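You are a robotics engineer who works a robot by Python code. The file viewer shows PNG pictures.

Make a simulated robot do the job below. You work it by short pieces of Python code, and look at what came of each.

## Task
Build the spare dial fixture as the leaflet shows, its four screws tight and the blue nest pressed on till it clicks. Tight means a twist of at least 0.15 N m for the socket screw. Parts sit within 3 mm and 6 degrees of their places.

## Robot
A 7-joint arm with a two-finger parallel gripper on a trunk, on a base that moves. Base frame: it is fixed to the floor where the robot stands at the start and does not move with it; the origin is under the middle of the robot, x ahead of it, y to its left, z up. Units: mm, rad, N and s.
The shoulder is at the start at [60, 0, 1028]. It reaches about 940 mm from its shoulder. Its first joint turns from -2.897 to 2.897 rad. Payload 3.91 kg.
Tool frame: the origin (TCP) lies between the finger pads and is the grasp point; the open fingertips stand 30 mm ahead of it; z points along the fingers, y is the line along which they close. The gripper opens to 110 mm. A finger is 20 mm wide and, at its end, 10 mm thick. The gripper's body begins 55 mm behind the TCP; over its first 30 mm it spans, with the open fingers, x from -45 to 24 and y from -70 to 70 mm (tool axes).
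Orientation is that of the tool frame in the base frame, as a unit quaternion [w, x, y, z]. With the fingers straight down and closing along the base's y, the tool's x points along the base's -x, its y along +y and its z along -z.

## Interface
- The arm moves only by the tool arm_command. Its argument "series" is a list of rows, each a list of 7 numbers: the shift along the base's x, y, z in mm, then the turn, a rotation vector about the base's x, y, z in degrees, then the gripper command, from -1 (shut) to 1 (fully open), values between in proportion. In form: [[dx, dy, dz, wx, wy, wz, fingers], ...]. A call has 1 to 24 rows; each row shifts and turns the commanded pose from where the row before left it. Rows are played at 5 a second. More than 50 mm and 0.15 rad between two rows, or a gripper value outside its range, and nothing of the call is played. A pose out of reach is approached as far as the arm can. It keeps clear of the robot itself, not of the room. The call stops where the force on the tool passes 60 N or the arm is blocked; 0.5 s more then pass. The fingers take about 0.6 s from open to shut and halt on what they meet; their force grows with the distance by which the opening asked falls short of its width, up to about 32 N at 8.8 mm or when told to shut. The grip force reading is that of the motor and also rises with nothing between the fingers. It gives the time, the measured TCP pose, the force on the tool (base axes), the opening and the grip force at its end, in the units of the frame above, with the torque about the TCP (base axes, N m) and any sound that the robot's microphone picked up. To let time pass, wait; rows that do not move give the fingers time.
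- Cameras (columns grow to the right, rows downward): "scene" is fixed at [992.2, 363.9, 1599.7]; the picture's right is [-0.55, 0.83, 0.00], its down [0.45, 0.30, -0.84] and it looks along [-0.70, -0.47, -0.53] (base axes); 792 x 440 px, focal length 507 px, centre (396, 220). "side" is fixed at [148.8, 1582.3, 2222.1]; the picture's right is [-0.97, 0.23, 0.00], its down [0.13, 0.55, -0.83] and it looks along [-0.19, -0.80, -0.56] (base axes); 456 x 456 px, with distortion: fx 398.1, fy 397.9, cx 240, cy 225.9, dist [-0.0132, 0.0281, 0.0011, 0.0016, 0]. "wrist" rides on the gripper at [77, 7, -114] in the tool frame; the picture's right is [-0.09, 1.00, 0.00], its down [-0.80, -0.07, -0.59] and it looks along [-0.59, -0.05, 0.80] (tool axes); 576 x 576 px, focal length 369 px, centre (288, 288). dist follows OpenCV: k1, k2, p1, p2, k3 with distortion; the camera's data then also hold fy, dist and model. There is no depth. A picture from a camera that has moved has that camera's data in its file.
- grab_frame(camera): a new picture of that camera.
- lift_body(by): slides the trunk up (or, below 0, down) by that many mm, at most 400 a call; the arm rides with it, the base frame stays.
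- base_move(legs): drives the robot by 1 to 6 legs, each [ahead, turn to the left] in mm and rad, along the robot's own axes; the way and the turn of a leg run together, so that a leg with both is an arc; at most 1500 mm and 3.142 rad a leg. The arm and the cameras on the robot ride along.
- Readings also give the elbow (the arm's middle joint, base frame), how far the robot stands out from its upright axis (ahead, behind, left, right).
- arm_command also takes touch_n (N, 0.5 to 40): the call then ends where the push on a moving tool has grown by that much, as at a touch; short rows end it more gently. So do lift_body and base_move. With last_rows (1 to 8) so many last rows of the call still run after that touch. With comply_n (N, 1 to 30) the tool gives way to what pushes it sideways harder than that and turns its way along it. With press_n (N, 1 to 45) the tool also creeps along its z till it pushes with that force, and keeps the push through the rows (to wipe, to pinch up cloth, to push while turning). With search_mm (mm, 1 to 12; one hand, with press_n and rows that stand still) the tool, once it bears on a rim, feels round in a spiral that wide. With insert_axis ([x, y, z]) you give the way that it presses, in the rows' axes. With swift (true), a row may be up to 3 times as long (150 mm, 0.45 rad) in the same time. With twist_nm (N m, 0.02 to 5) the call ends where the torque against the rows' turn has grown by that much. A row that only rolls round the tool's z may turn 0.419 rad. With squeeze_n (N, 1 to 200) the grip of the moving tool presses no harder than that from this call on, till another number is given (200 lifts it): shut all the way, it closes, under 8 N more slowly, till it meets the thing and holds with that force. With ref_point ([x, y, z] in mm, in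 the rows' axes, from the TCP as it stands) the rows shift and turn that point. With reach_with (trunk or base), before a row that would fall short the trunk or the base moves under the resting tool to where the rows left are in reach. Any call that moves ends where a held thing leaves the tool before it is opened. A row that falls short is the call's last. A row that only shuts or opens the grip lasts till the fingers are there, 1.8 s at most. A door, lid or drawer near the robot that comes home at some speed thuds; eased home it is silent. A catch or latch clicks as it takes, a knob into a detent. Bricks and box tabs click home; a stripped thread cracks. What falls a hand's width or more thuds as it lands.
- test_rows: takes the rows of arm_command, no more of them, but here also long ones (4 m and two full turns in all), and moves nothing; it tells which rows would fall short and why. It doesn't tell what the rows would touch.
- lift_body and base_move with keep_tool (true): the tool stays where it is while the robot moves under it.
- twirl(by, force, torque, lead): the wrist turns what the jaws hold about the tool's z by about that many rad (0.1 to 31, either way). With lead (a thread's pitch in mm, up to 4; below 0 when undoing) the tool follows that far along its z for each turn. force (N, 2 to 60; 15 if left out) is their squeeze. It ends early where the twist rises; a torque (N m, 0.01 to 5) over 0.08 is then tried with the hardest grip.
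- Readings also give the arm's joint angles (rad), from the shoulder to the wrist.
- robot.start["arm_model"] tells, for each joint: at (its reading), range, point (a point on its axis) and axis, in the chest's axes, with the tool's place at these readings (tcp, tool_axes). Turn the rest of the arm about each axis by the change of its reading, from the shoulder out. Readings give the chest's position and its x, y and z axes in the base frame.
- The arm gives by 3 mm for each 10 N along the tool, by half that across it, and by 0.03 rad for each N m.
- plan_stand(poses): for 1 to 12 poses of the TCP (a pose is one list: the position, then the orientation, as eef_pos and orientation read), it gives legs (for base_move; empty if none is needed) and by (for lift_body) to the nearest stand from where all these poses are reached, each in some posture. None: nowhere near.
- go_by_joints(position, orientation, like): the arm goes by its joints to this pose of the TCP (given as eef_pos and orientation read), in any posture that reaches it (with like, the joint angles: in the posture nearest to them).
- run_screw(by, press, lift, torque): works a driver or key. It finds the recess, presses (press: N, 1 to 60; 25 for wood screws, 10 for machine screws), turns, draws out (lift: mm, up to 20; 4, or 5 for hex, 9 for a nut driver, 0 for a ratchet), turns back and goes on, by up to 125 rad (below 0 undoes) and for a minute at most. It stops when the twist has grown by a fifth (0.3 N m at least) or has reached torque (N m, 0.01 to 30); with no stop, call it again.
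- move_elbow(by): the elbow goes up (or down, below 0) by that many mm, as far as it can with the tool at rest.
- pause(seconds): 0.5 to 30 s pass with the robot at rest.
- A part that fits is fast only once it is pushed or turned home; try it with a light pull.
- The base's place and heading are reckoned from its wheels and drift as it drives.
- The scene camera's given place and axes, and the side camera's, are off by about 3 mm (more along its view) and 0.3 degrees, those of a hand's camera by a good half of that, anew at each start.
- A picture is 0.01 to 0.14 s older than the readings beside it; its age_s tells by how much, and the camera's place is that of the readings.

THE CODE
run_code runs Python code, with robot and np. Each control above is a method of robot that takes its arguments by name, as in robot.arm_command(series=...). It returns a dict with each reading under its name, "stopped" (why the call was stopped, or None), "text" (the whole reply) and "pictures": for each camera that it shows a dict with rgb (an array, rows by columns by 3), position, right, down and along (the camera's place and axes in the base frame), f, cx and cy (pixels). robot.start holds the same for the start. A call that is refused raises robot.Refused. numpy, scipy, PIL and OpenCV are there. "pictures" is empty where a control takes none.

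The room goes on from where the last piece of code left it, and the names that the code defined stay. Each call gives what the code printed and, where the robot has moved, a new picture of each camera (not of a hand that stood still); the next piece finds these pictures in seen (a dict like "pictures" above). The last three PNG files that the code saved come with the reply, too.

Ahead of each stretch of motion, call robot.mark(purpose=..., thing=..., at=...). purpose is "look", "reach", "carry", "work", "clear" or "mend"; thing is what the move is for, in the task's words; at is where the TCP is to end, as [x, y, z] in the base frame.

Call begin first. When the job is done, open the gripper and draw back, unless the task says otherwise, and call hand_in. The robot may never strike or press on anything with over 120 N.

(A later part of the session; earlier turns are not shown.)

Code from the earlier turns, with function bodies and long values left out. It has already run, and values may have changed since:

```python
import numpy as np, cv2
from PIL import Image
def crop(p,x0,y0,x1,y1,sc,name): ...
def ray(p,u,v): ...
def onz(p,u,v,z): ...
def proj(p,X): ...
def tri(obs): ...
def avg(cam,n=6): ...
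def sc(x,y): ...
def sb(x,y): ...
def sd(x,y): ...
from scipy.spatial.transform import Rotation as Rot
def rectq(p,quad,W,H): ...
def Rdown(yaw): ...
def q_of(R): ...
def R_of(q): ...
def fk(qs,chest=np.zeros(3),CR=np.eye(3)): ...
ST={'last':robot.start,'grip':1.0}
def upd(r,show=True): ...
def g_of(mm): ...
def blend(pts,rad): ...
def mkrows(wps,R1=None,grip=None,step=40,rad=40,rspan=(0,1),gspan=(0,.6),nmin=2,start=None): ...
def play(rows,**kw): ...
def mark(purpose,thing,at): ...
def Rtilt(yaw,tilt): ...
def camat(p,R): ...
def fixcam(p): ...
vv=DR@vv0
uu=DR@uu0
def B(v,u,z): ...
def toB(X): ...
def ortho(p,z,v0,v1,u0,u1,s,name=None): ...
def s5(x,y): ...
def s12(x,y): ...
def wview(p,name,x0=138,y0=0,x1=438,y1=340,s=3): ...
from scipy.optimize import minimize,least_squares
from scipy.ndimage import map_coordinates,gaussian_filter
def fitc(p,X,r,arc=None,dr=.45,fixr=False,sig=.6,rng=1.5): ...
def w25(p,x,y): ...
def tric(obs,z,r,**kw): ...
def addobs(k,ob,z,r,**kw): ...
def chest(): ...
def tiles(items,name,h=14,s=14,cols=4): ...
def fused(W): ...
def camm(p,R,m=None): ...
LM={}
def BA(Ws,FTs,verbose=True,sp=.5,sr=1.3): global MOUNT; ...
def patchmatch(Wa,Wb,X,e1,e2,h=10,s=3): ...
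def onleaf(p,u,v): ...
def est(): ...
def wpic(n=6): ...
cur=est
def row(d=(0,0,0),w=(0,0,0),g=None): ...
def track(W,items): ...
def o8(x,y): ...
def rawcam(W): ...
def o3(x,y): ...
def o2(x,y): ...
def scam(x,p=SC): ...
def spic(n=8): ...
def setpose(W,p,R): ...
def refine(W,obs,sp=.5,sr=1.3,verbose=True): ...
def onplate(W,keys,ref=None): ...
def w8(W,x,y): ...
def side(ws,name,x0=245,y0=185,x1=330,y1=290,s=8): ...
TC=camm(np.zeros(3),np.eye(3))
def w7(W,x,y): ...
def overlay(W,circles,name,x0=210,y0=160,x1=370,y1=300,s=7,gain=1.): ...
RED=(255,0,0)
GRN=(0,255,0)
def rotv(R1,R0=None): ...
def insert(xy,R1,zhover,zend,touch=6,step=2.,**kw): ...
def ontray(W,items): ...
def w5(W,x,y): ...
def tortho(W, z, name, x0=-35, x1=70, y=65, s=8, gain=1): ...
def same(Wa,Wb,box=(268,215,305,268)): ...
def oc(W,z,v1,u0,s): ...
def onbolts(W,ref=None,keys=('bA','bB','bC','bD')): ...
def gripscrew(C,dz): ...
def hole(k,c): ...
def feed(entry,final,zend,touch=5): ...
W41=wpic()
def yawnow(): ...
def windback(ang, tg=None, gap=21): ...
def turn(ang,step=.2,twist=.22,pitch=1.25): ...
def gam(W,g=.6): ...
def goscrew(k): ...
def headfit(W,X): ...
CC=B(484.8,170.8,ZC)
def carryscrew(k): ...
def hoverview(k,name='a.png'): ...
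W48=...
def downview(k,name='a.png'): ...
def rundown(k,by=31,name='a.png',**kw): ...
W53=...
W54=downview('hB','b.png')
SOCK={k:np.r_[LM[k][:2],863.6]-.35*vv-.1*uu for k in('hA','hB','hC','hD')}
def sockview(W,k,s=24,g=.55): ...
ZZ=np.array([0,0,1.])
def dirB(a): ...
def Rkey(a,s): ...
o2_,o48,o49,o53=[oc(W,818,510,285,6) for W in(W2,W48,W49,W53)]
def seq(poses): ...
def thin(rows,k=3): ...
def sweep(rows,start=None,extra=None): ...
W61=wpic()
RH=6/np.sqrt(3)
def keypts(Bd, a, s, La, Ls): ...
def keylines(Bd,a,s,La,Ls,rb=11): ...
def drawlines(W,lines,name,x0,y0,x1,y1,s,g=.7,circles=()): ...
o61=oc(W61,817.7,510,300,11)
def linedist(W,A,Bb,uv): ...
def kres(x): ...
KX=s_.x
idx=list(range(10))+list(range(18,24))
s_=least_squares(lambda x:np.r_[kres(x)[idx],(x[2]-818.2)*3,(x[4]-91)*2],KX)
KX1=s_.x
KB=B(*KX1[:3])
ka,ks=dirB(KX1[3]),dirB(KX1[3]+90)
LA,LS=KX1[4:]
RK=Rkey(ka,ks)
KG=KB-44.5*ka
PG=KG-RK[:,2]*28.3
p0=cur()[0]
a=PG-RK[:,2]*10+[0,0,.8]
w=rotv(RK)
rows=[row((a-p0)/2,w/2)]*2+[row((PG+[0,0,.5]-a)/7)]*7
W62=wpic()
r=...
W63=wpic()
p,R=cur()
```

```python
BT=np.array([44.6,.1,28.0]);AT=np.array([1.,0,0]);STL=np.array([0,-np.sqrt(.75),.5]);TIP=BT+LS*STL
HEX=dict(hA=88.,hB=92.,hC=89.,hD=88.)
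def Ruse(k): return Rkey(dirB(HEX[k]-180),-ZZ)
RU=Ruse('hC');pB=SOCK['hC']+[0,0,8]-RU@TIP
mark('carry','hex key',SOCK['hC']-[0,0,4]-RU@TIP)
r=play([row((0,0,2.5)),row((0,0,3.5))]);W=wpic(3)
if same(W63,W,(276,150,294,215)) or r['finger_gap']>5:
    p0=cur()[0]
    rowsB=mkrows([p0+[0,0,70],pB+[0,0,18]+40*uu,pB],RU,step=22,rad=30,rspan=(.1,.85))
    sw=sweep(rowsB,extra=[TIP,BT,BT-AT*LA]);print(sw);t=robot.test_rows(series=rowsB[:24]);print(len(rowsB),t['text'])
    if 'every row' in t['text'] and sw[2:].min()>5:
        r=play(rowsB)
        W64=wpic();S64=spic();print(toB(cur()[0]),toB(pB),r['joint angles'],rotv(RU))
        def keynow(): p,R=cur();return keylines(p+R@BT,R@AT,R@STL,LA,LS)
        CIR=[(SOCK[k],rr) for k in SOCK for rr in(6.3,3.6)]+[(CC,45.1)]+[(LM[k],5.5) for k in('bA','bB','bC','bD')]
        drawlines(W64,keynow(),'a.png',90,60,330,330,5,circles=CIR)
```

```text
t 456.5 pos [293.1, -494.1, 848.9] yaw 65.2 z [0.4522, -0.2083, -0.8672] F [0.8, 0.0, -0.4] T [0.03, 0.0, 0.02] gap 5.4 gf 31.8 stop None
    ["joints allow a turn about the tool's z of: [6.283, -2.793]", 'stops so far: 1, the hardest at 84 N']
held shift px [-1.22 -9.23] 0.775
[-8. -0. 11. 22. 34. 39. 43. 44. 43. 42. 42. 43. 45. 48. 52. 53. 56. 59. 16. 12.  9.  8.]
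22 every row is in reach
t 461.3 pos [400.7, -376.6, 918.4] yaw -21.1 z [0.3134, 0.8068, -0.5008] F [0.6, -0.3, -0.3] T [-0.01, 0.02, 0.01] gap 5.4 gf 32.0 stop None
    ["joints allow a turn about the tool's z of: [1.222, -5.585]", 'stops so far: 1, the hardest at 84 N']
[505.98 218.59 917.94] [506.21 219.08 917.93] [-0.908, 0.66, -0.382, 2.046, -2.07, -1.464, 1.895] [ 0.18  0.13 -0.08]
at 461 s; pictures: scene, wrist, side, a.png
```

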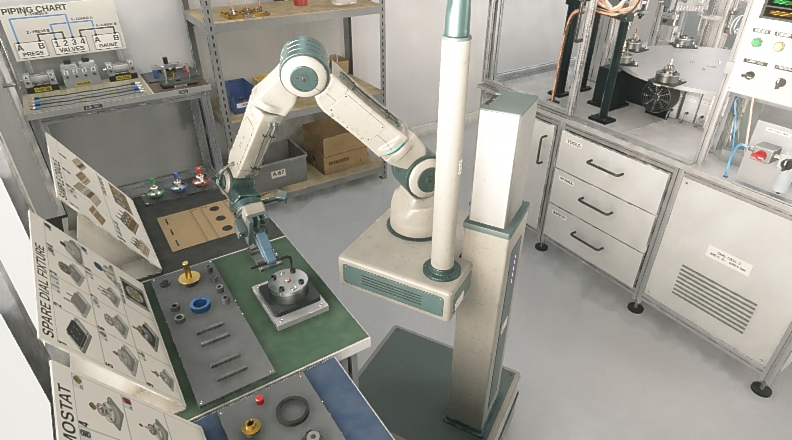

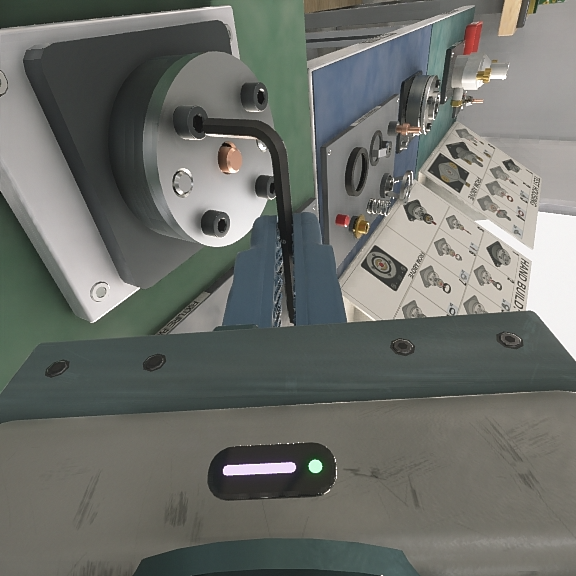

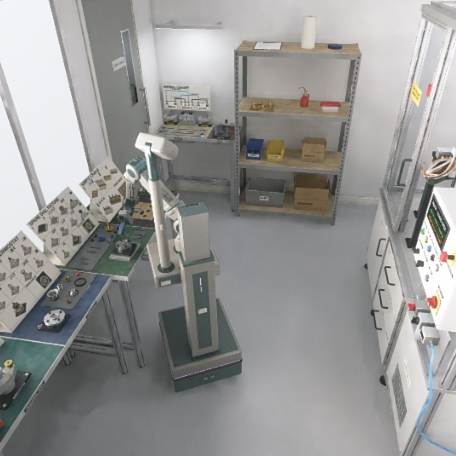

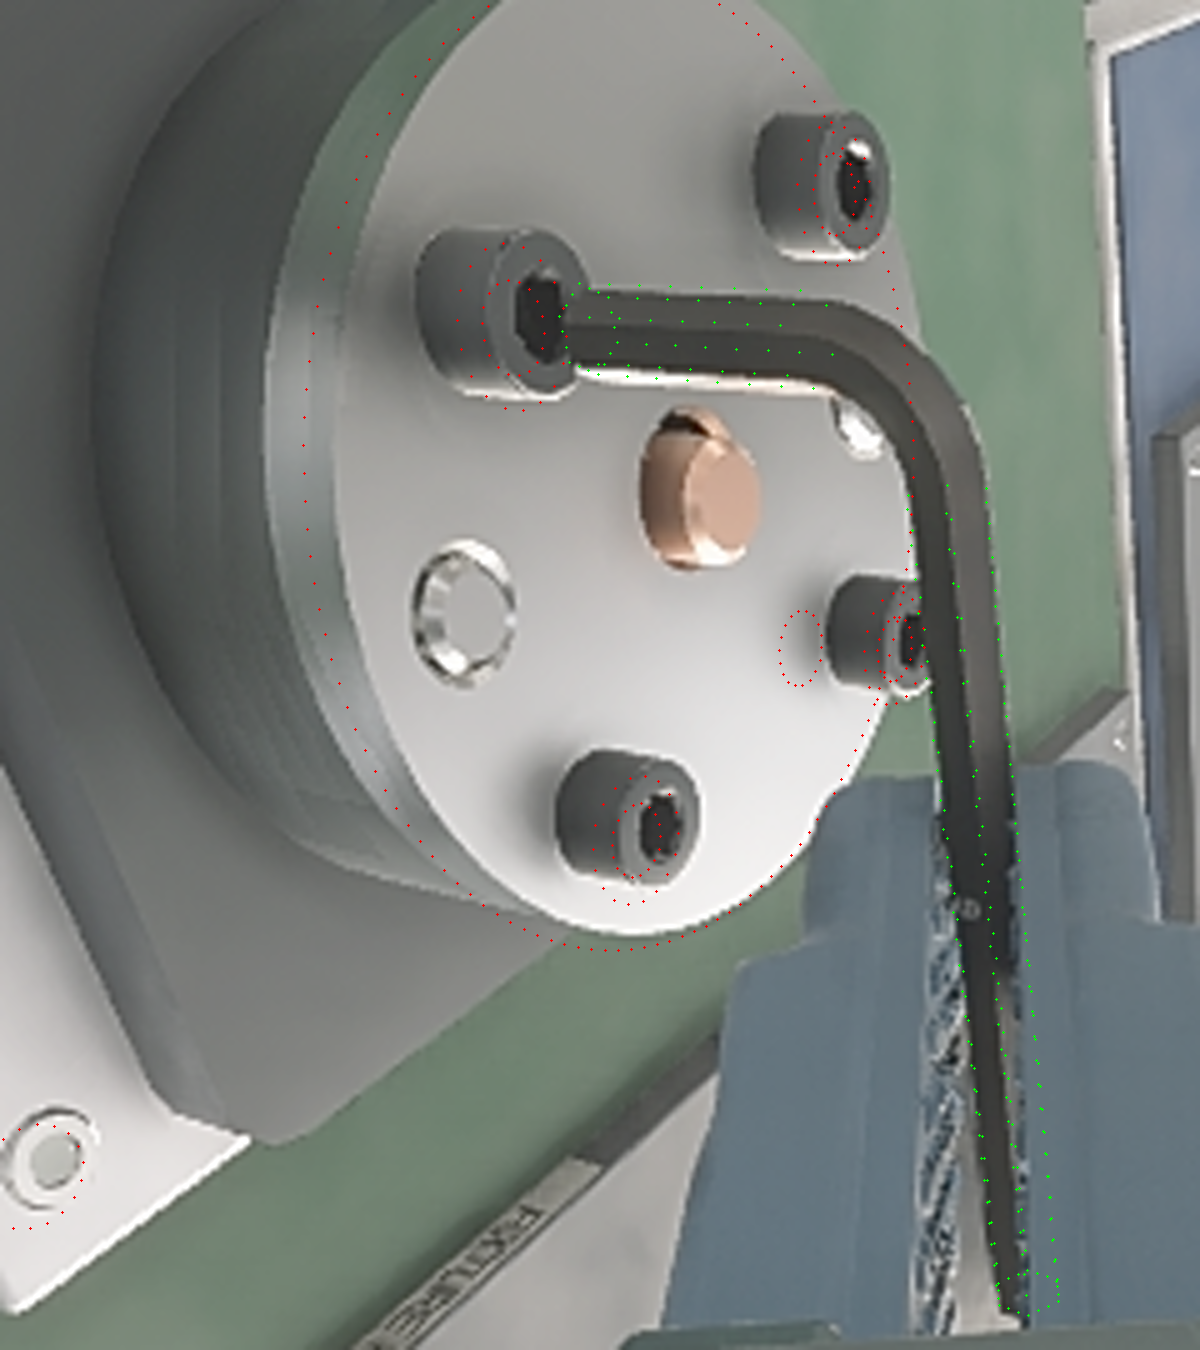

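```python
SCn=B(485.5,170.1,863.6);CC=B(484.68,170.75,856.0)
SOCK={k:SCn+33.5*dirB(a+.25) for k,a in dict(hA=135,hB=45,hC=-45,hD=-135).items()}
def k5(x,y): return (90+(x+.5)/5-.5,60+(y+.5)/5-.5)
refine(W64,[(SOCK['hC'],k5(541,314)),(SOCK['hD'],k5(855,184)),(SOCK['hB'],k5(661,824)),(CC+32.9*dirB(.25),k5(465,614)),(LM['bB'],k5(54,1160))],sp=2.5,sr=6)
def edgepts(W,P,Tn,rng=2.5,thr=6):
    g=gaussian_filter(W['rgb'].astype(float),(.5,.5,0));uv=proj(W,P);t=proj(W,P+Tn*.1)-uv;t/=np.linalg.norm(t,axis=1)[:,None];nn=np.c_[-t[:,1],t[:,0]]
    ds=np.arange(-rng-.5,rng+.51,.125);out=[]
    for i in range(len(P)):
        if not(4<uv[i,0]<571 and 4<uv[i,1]<318): continue
        prof=0
        for o in(-1,0,1):
            Q=uv[i]+ds[:,None]*nn[i]+o*t[i];prof=prof+np.stack([map_coordinates(g[...,c],[Q[:,1],Q[:,0]],order=1) for c in range(3)],1)/3
        gr=np.linalg.norm(prof[8:]-prof[:-8],axis=1);j=gr.argmax()
        if gr[j]>thr and 0<j<len(gr)-1: out.append((P[i],uv[i]+ds[4+j]*nn[i],nn[i]))
    return out
def circ(C,rr,a0=0,a1=360,n=60):
    a=np.linspace(a0,a1,n,endpoint=False);return np.array([C+rr*dirB(x) for x in a]),np.array([dirB(x+90) for x in a])
def seg(A,Bb,n=15): return np.linspace(A,Bb,n),np.tile((Bb-A)/np.linalg.norm(Bb-A),(n,1))
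def freepx(uv): return ~(((uv[:,0]>196)&(uv[:,1]>110)&(uv[:,1]<145))|((uv[:,0]>262)&(uv[:,1]>110))|((uv[:,0]>244)&(uv[:,1]>208))|((uv[:,0]>220)&(uv[:,1]>250)))
def edgerefine(W,feats,p0,R0,sp=2.5,sr=6,mask=freepx,rngs=(2.5,1.5),pts=()):
    f=lambda x:(p0+x[:3],Rot.from_rotvec(x[3:]*1e-3).as_matrix()@R0);x=np.zeros(6)
    P=np.vstack([a for a,b in feats]);Tn=np.vstack([b for a,b in feats])
    for rng in rngs:
        m=mask(proj(W,P));E=edgepts(W,P[m],Tn[m],rng);X,U,N=[np.array(a) for a in zip(*E)]
        def res(x):
            c=camm(*f(x));return np.r_[x[:3]/sp,x[3:]/sr,((proj(c,X)-U)*N).sum(1)/.5,np.array([(proj(c,a)-b)/.3 for a,b in pts]).ravel()]
        s=least_squares(res,x,loss='cauchy',f_scale=1.2);x=s.x;setpose(W,*f(x))
    print('edge refined',toB(W['est'][0]),x,'n',len(X),'med px',np.median(np.abs(s.fun[6:6+len(X)])*.5).round(2))
# plate edges measured in the top views
for W in(W53,W54,W41,W48):
    out=[]
    for A,Bb,ax in((B(440,114,824.6),B(530,114,824.6),1),(B(440,226.2,824.6),B(530,226.2,824.6),1),(B(429.6,125,824.6),B(429.6,215,824.6),0)):
        E=edgepts(W,*seg(A,Bb));out.append(np.median([toB(onz(W,*u,824.6))[ax] for _,u,_ in E]) if E else np.nan)
    C,rr=fitc(W,CC,45.1);print(np.array(out),toB(C),round(rr,2))
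```

```text
refined [506.31 220.83 916.95] [-0.46 -2.21 -0.99 -1.82 -2.88  0.11] res px 0.62 5
[113.67 225.88 429.48] [484.58 170.62 856.  ] 45.1
[113.73 226.01 429.62] [484.69 170.69 856.  ] 45.11
[113.93 226.44 429.46] [484.6  170.87 856.  ] 45.1
[113.72 226.08 429.57] [484.72 170.66 856.  ] 45.11
at 461 s; pictures: none, as the robot has not moved
```

```python
CC=B(484.66,170.7,856.0)
FE=[circ(CC,45.1,n=120),seg(B(440,113.75,824.6),B(530,113.75,824.6),2),seg(B(440,226.1,824.6),B(530,226.0,824.6),25),seg(B(429.45,125,824.6),B(429.65,215,824.6),20)]
FE=[FE[0],FE[2],FE[3]]
CL=[(SOCK['hC'],k5(541,314)),(SOCK['hD'],k5(855,184)),(SOCK['hB'],k5(661,824)),(CC+32.9*dirB(.25),k5(465,614)),(LM['bB'],k5(54,1160))]
edgerefine(W64,FE,*fused(W64),pts=CL)
# key in the tool frame, from the view just before closing (both ends seen) and the present one
def c62(x,y): return np.array([180+(x+.5)/5-.5,85+(y+.5)/5-.5])
def kt(x): Rr=Rot.from_rotvec(np.radians(x[3:6])).as_matrix();return x[:3],Rr@AT,Rr@STL
def r62(x):
    E,T=keypts(*kt(x),LA,LS);b,a,s=kt(x);r=list(x[3:]/.3)
    for P,o in[(E[2],c62(582,1181)),(E[3],c62(606,1172)),(T[2],c62(114,187)),(T[3],c62(134,158))]: r+=list((proj(TC,P)-o)/.4)
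    for P,d,o in[(E[1],a,c62(474,540)),(E[3],a,c62(552,540)),(T[1],-s,c62(300,258)),(T[2],-s,c62(300,195)),(T[3],-s,c62(300,162))]: r.append(linedist(TC,P,P+d*20,o)/.4)
    return np.array(r)
s_=least_squares(r62,np.r_[BT,0,0,0]);print('before last 1.35 mm:',s_.x,s_.fun.round(1))
p,R=cur();print('tip',toB(p+R@TIP),'socket',toB(SOCK['hC']))
CIR=[(SOCK[k],rr) for k in SOCK for rr in(6.2,3.6)]+[(CC,45.1)]
a=drawlines(W64,keynow(),None,165,100,305,165,11,circles=CIR);b=drawlines(dict(TC,rgb=W63['rgb']),keylines(BT,AT,STL,LA,LS),None,165,100,305,165,11)
Image.fromarray(np.vstack([a,b])).save('a.png')
drawlines(S64,keynow(),'c.png',245,245,310,300,16,g=1,circles=[(SOCK[k],6.2) for k in SOCK]+[(CC,45.1)]);
```

```text
edge refined [506.19 221.2  917.41] [-0.7  -2.52 -0.53 -2.89  0.94 -3.  ] n 116 med px 0.13
before last 1.35 mm: [44.31  0.18 28.93 -0.16  0.22  0.03] [-0.5  0.7  0.1 -1.6  1.2  1.  -1.  -0.2  1.8 -0.4 -0.  -1.1  0.1  5.2 -2.3 -1.1]
tip [462.22 196.3  870.8 ] socket [461.92 193.89 863.6 ]
at 461 s; pictures: a.png, c.png
```

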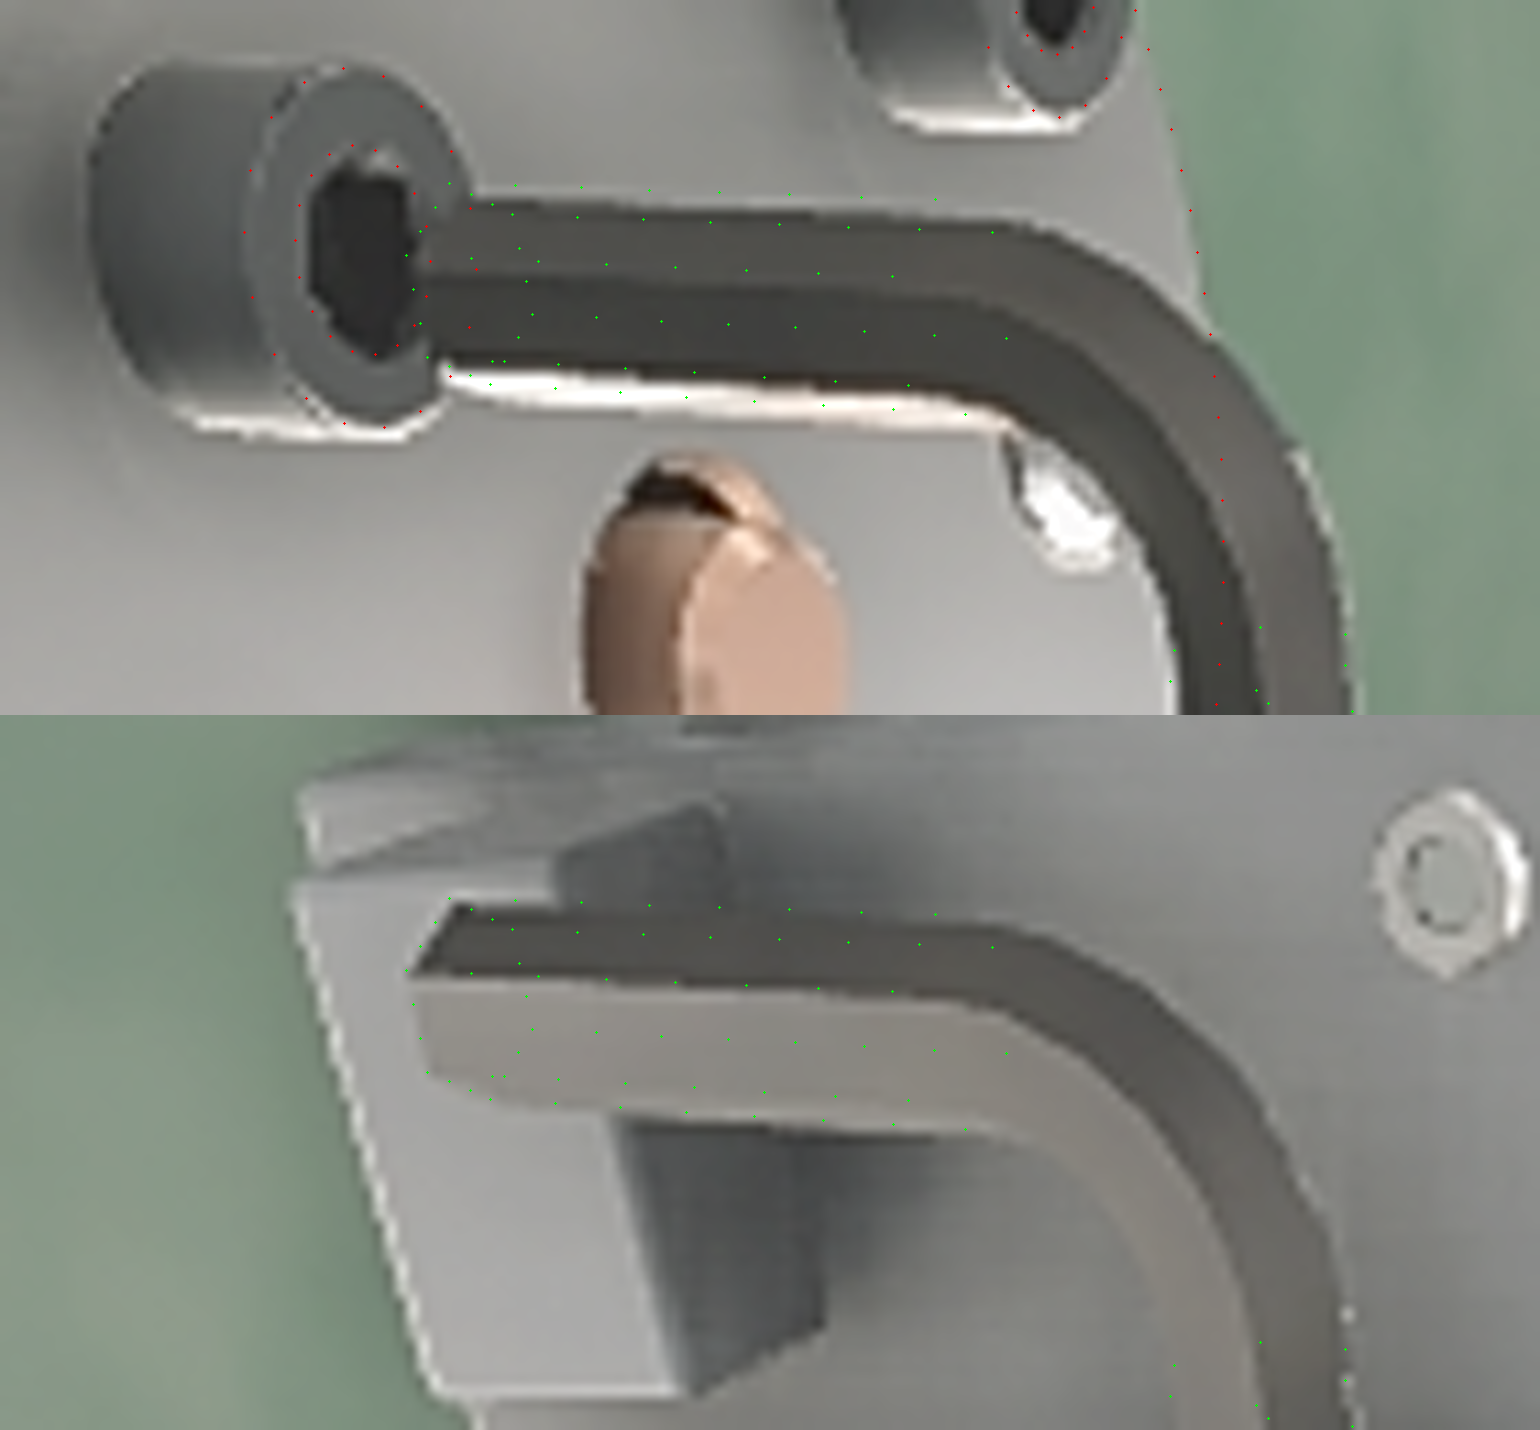

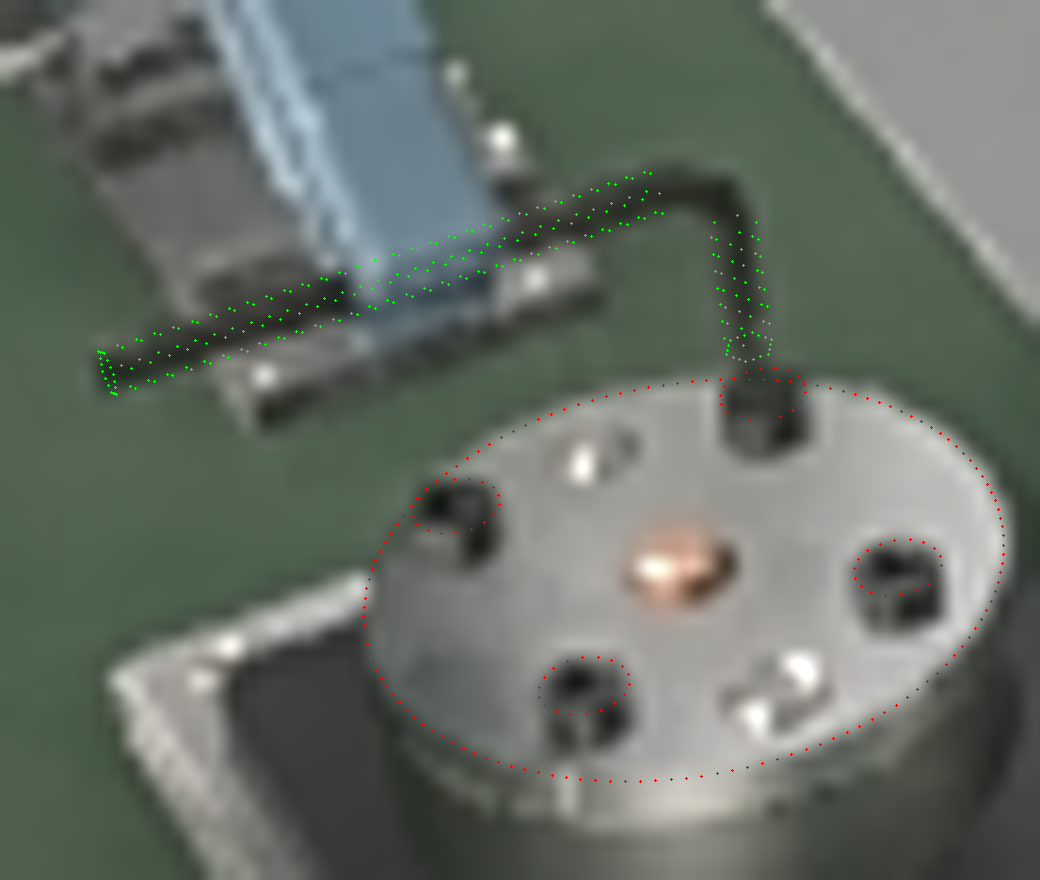

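```python
BT=np.array([44.4,.15,27.7]);TIP=BT+LS*STL
for k in SOCK: SOCK[k][2]=864.0
pf,Rf=fused(W64);COR=[W64['est'][0]-pf,W64['est'][1]@Rf.T]
def keylook(k,name='a.png'):
    W=wpic();pf,Rf=fused(W);p0,R0=pf+COR[0],COR[1]@Rf;setpose(W,p0,R0)
    edgerefine(W,FE,p0,R0,sp=.7,sr=1.5,rngs=(3.5,2,1.5))
    p,R=cur();d=p+R@TIP-SOCK[k];a=R@AT;s=R@STL
    print('tip-socket (v,u,z)',np.round([d@vv,d@uu,d[2]],2),'leg dir %.1f'%(np.degrees(np.arctan2(a@vv,a@uu))+180),'lean deg',np.degrees([s@vv,s@uu]).round(2))
    if name: drawlines(W,keynow(),name,165,95,310,250,7,circles=[(SOCK[j],rr) for j in SOCK for rr in(6.2,3.6)]+[(CC,45.1)])
    return W
def tipto(k,dz,R1=None,n=2,off=(0,0)):
    R1=Ruse(k) if R1 is None else R1;p,R=cur();d=SOCK[k]+[0,0,dz]+off[0]*vv+off[1]*uu-R1@TIP-p
    return [row(d/n,rotv(R1)/n)]*n
mark('work','hex key and socket screw',SOCK['hC']-[0,0,4]-RU@TIP)
r=play(tipto('hC',2.2,n=3),touch_n=3)
W65=keylook('hC')
```

```text
t 462.4 pos [399.9, -374.5, 913.4] yaw -21.0 z [0.3098, 0.81, -0.498] F [-0.8, -0.3, -0.4] T [-0.03, 0.0, 0.0] gap 5.4 gf 31.9 stop None
    ["joints allow a turn about the tool's z of: [1.222, -5.585]", 'stops so far: 1, the hardest at 84 N']
edge refined [505.9  219.12 912.17] [ 0.05  0.12 -0.16 -0.07 -1.41 -0.35] n 112 med px 0.12
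tip-socket (v,u,z) [-0.14  0.31  2.23] leg dir 88.9 lean deg [-0.25 -0.01]
at 462 s; pictures: scene, wrist, side, a.png
```

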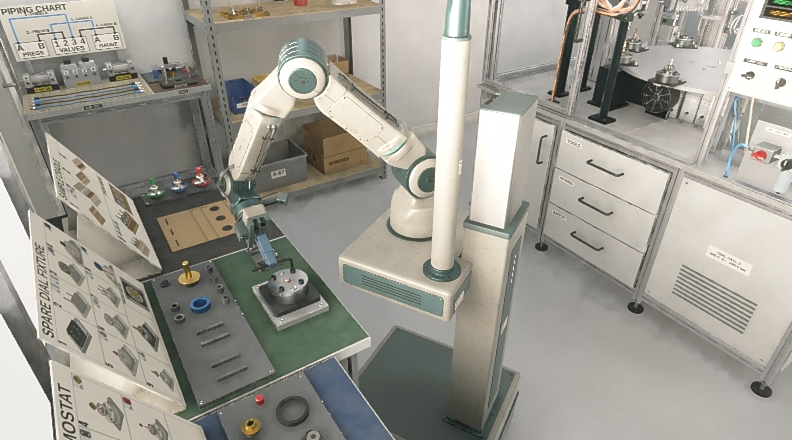

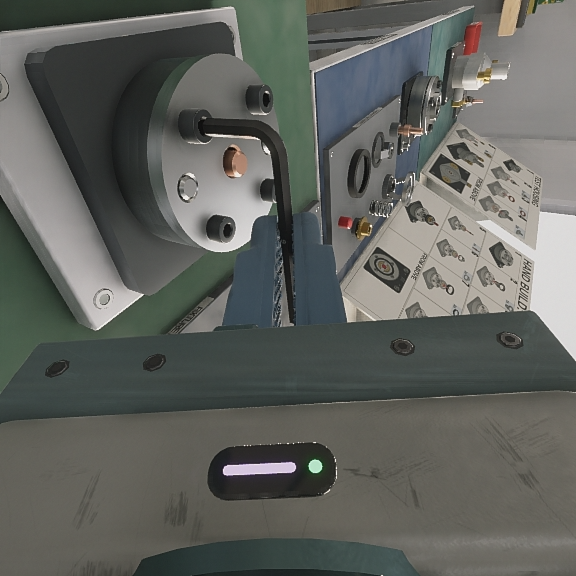

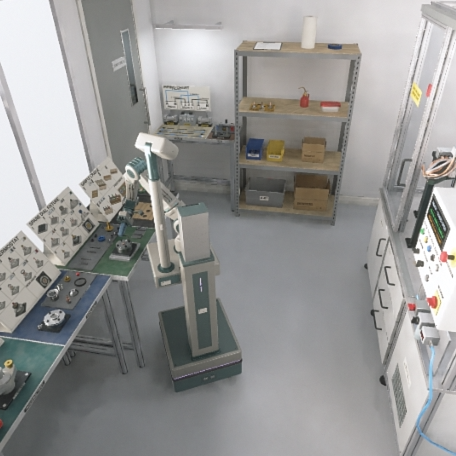

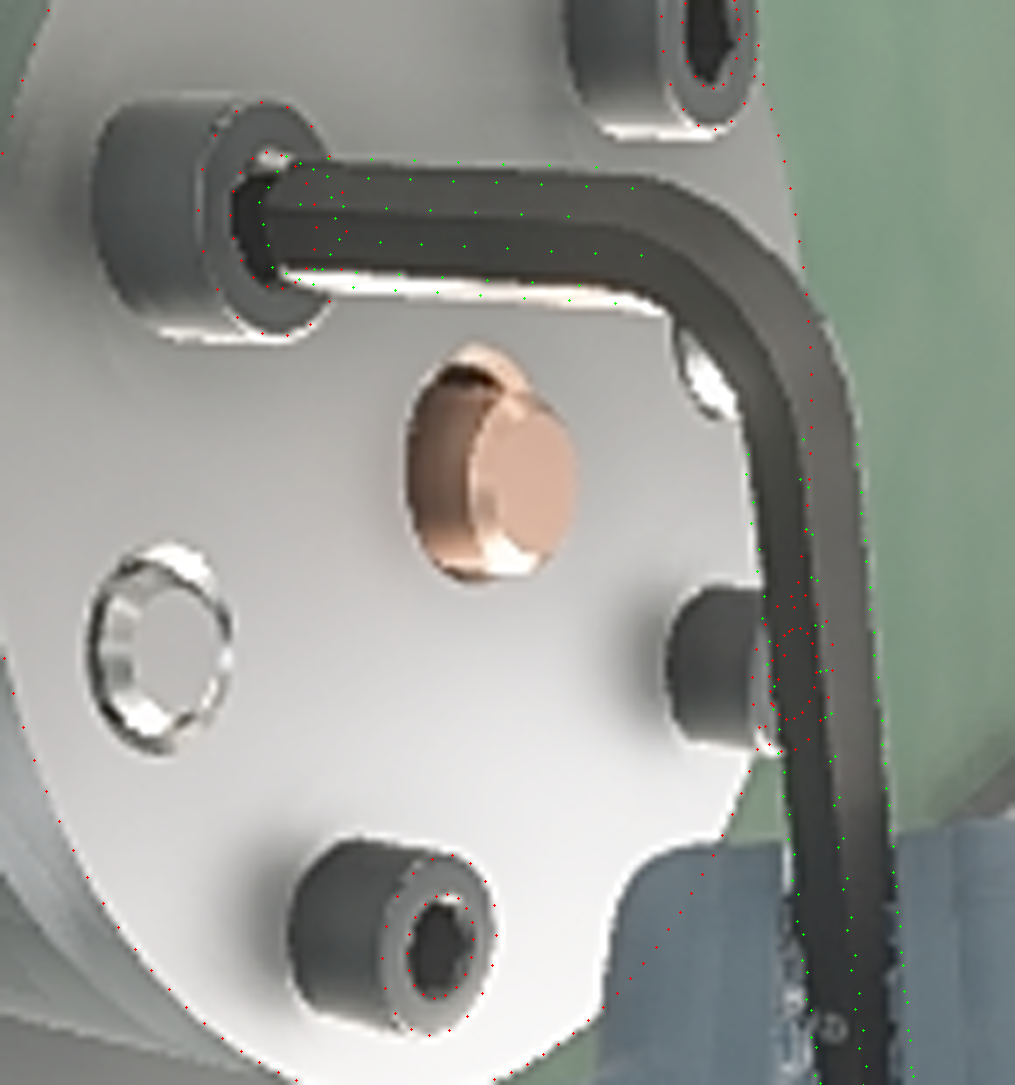

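```python
def wrench(r=None):
    r=ST['last'] if r is None else r;p,R=cur();F=np.array(r.get('mean force',r['force']));T=np.array(r['torque'])
    Mt=T-np.cross(R@TIP/1000,F)
    print('   F(v,u,z)',np.round([F@vv,F@uu,F[2]],1),'moment about tip (v,u)',np.round([Mt@vv,Mt@uu],2),'TWIST %.3f'%Mt[2]);return Mt[2]
r=play(tipto('hC',1.2,n=1)+[row((0,0,-.6))]*10,touch_n=3)
W66=keylook('hC');wrench()
```

```text
t 464.8 pos [401.4, -373.8, 908.0] yaw -21.0 z [0.3098, 0.81, -0.498] F [-1.1, 0.4, -0.4] T [0.02, 0.01, 0.04] gap 5.4 gf 31.7 stop None
    ["joints allow a turn about the tool's z of: [1.222, -5.585]", 'stops so far: 1, the hardest at 84 N']
edge refined [505.79 218.97 906.19] [-0.36 -0.22  0.03  0.01 -1.51 -0.42] n 100 med px 0.13
tip-socket (v,u,z) [-0.23  0.16 -3.77] leg dir 88.9 lean deg [-0.23 -0.01]
   F(v,u,z) [-1.2  0.  -0.4] moment about tip (v,u) [0.03 0.02] TWIST 0.011
at 465 s; pictures: scene, wrist, side, a.png
```

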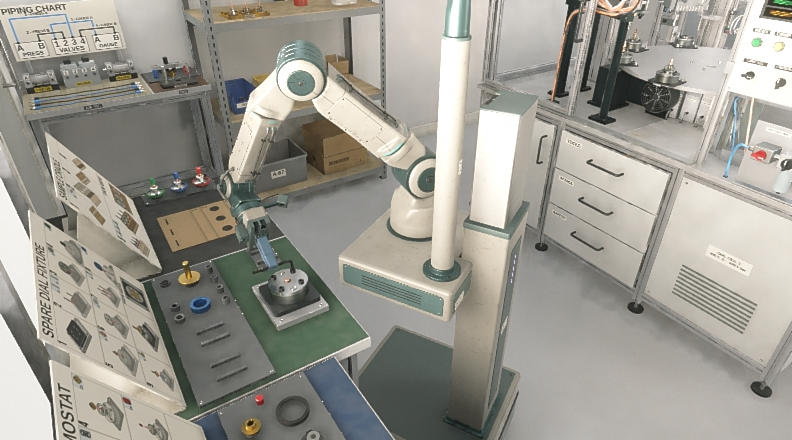

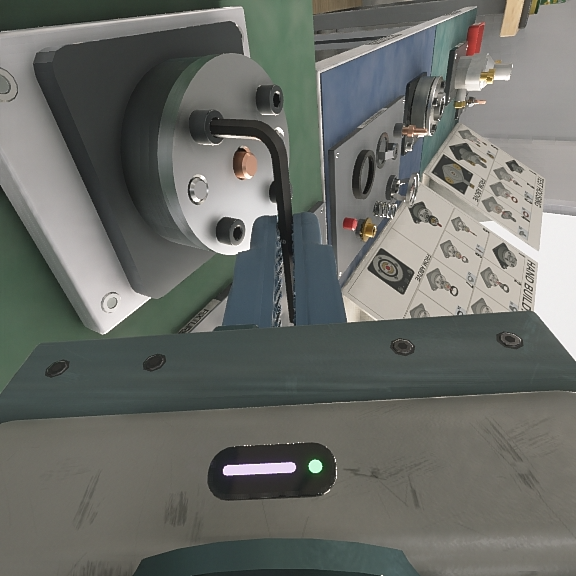

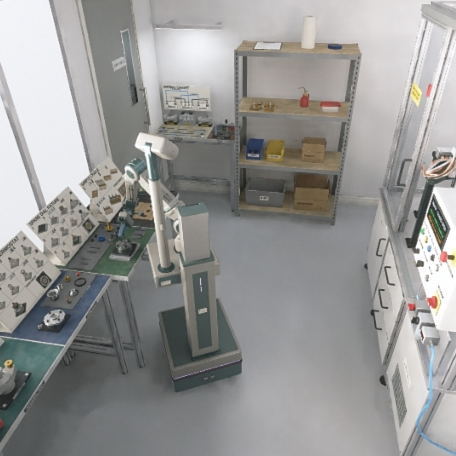

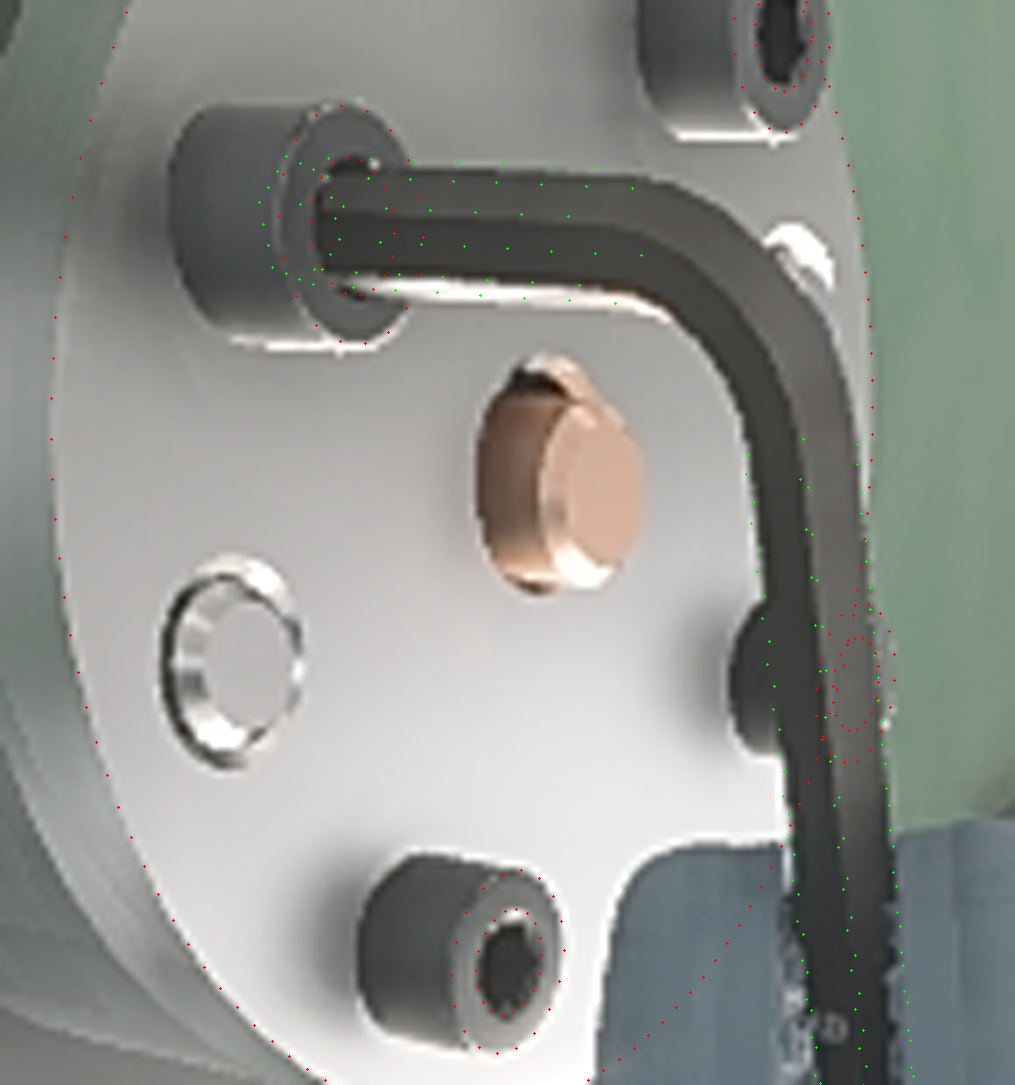

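```python
def arcrows(deg,step=.5,extra=0.):
    p,R=cur();rel=-R@TIP;n=int(np.ceil(abs(deg)/step));a=-deg/n;Rz=Rot.from_euler('z',a,degrees=True).as_matrix();rows=[]
    t=np.cross(ZZ,R@AT)
    for i in range(n):
        nr=Rz@rel;rows.append(row(nr-rel+t*extra/n,(0,0,a)));rel=nr
    return rows
r=play([row((0,0,-.4))]+arcrows(9,.5),twist_nm=.12)
W67=keylook('hC');wrench();print(r['text'])
```

```text
t 470.7 pos [394.4, -378.1, 907.5] yaw -29.7 z [0.4326, 0.7545, -0.4936] F [-0.1, 0.9, 2.3] T [0.0, -0.11, 0.09] gap 5.4 gf 31.9 stop None
    ["joints allow a turn about the tool's z of: [1.222, -5.061]", 'stops so far: 1, the hardest at 84 N']
edge refined [501.15 224.85 905.83] [-0.39  0.2  -0.12  0.35  0.   -0.07] n 114 med px 0.16
tip-socket (v,u,z) [-0.17 -0.41 -4.46] leg dir 80.2 lean deg [ 0.35 -0.17]
   F(v,u,z) [-0.4 -0.8  2.3] moment about tip (v,u) [-0.07  0.21] TWIST 0.109
t: 470.7
eef_pos: [394.4, -378.1, 907.5]
orientation: [0.131, 0.22, 0.836, 0.486]
force: [-0.1, 0.9, 2.3]
torque: [0.0, -0.11, 0.09]
finger_gap: 5.4
gripper_force: 31.9
joint angles: [-0.878, 0.654, -0.382, 2.135, -1.957, -1.403, 1.864]
elbow: [249.1, -360.9, 1309.7]
joints allow a turn about the tool's z of: [1.222, -5.061]
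trunk travel left (down, up): [-474.0, 136.0]
robot x, y, heading: [24.4, -153.7, -1.419]
stands out: [482.0, 250.0, 360.0, 258.0]
chest position: [24.9, -155.6, 1029.9]
chest axes: [[0.1507, -0.9886, 0.0001], [0.9886, 0.1507, -0.0003], [0.0003, 0.0001, 1.0]]
stops so far: 1, the hardest at 84 N
at 471 s; pictures: scene, wrist, side, a.png
```

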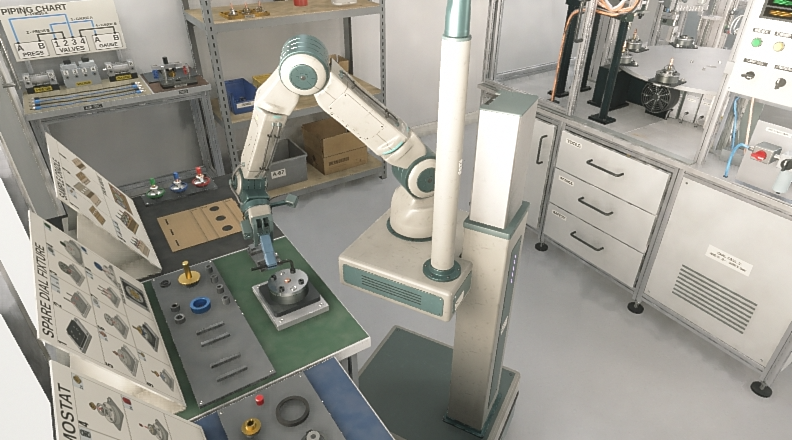

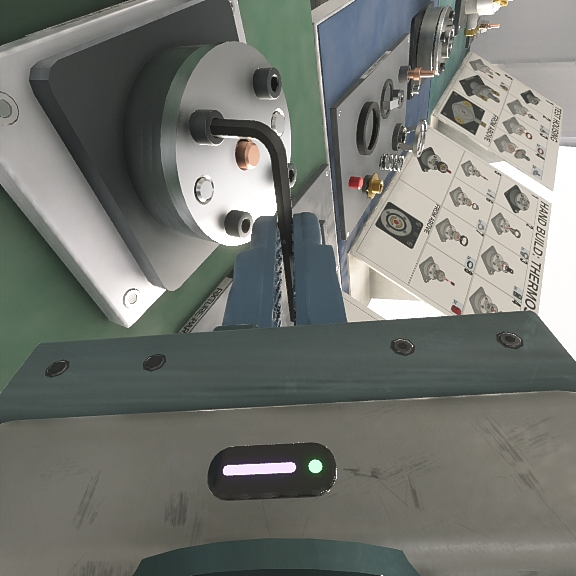

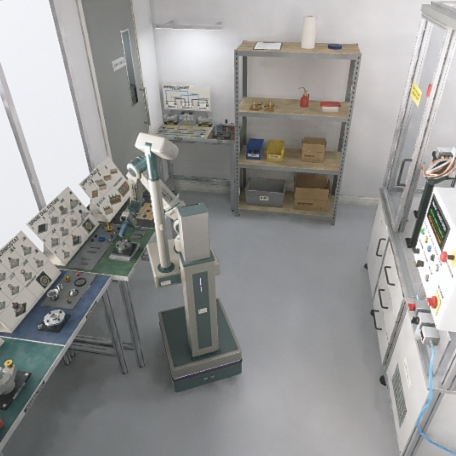

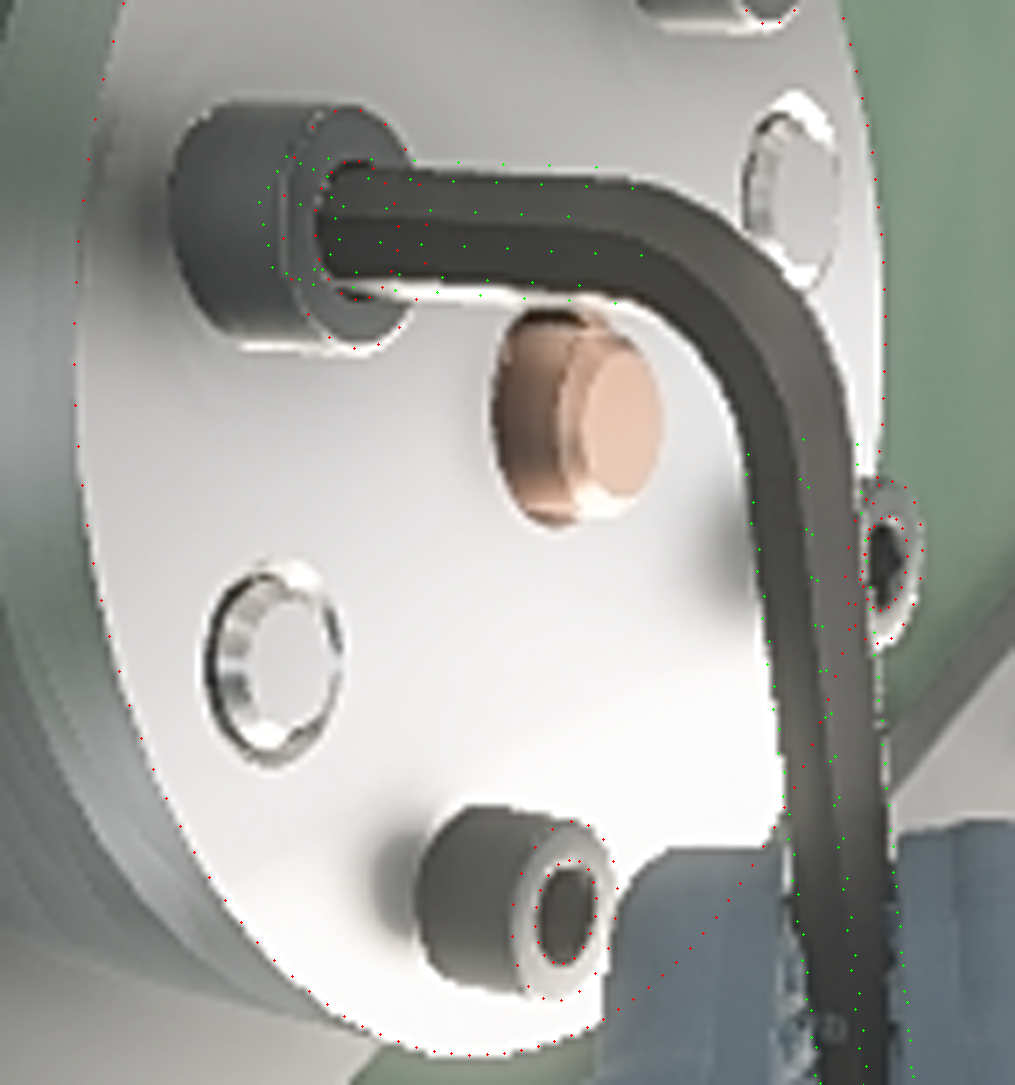

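```python
r=play(arcrows(3,.5,extra=.7),twist_nm=.2)
W68=keylook('hC',None);wrench()
side([gam(W) for W in(W66,W67,W68)],'a.png',200,105,310,330,4)
```

```text
t 472.2 pos [392.0, -379.9, 907.2] yaw -33.1 z [0.4768, 0.7289, -0.4913] F [3.5, 0.8, 2.3] T [-0.02, -0.2, 0.09] gap 5.5 gf 32.1 stop None
    ["joints allow a turn about the tool's z of: [1.222, -5.061]", 'stops so far: 1, the hardest at 84 N']
edge refined [499.38 226.85 905.74] [-0.38  0.76 -0.1  -0.13 -0.83  0.72] n 115 med px 0.14
tip-socket (v,u,z) [-0.11 -0.75 -4.42] leg dir 77.0 lean deg [ 0.36 -0.36]
   F(v,u,z) [ 3.  -2.   2.3] moment about tip (v,u) [-0.12  0.14] TWIST 0.265
at 472 s; pictures: scene, wrist, side, a.png
```

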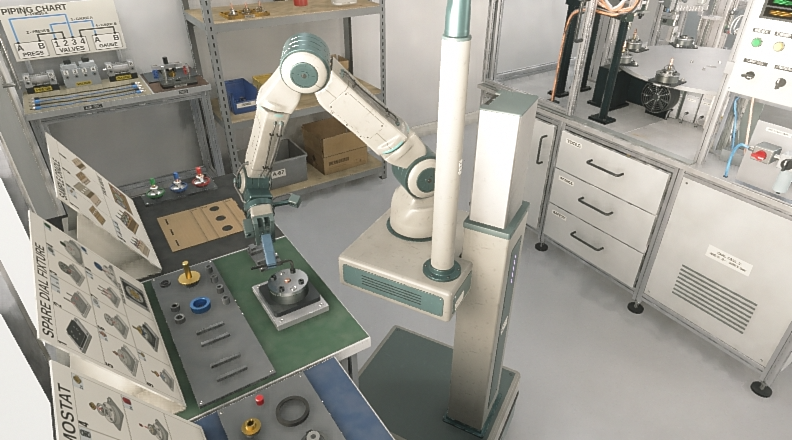

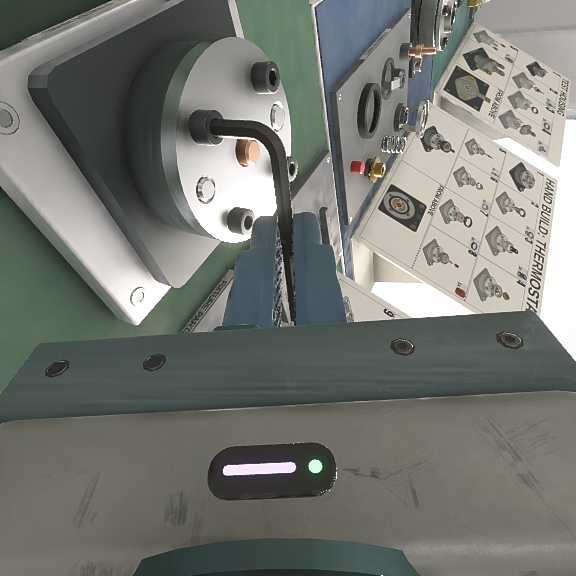

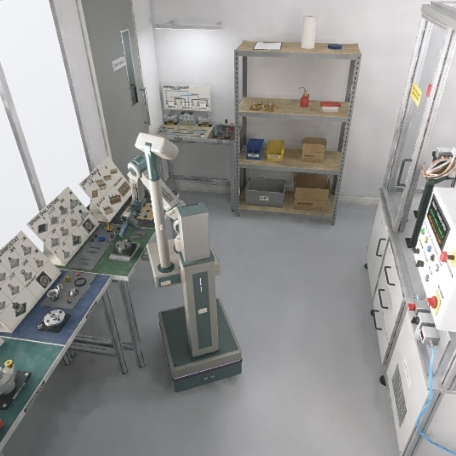

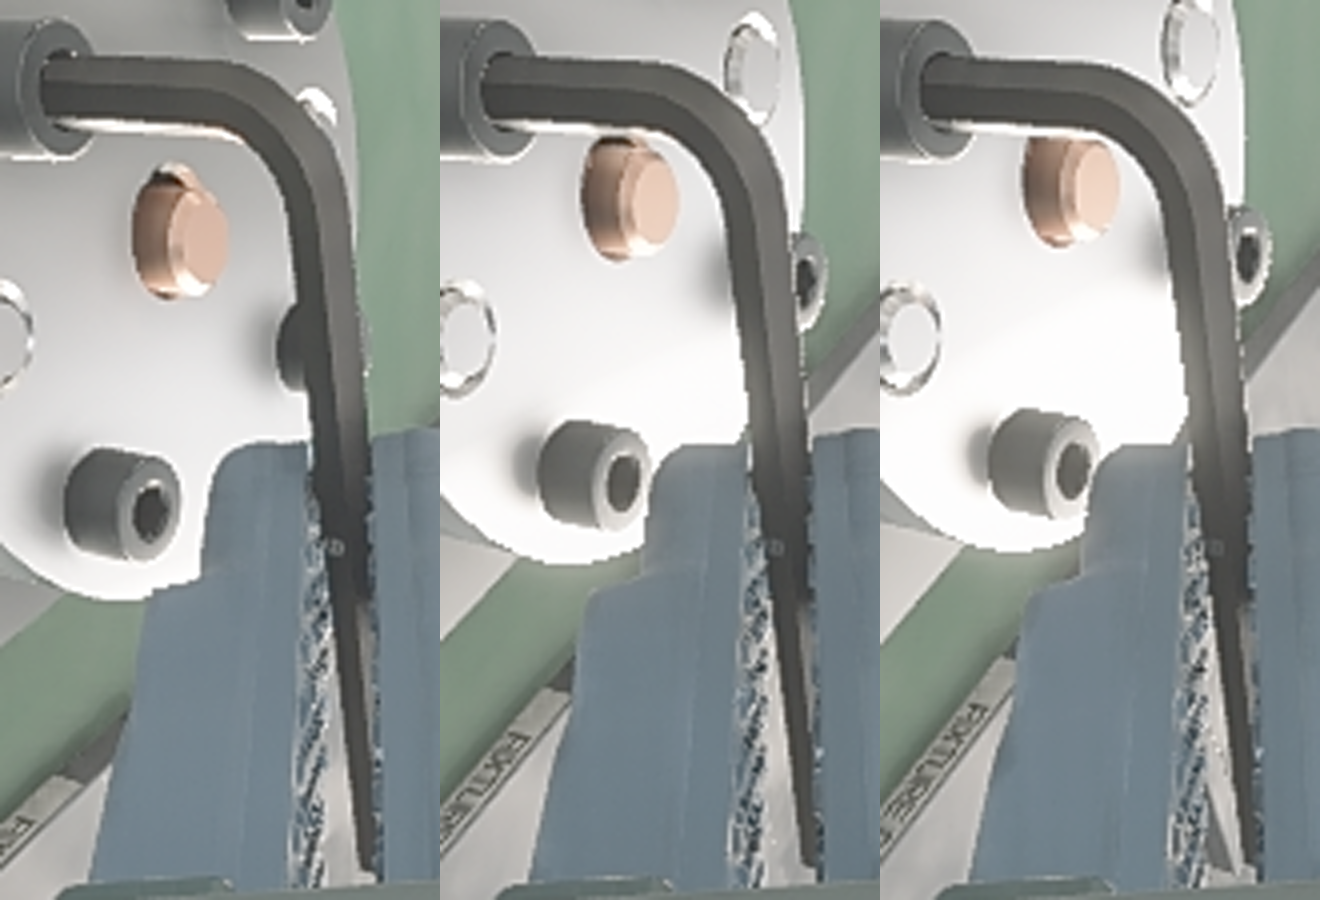

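```python
def hold():
    e=ST['last'].get('est');r=upd(robot.pause(seconds=.6))
    if e is not None: r['est']=e
    return wrench(r)
hold()
```

```text
t 472.8 pos [391.9, -380.0, 907.1] yaw -33.1 z [0.4768, 0.7289, -0.4913] F [4.1, 0.9, 3.2] T [-0.01, -0.21, 0.05] gap 5.5 gf 31.8 stop None
    ['mean force: [3.95, 1.2, 3.07]', 'stops so far: 1, the hardest at 84 N']
   F(v,u,z) [ 3.3 -2.5  3.1] moment about tip (v,u) [-0.16  0.16] TWIST 0.255
at 473 s; pictures: scene, wrist, side
```

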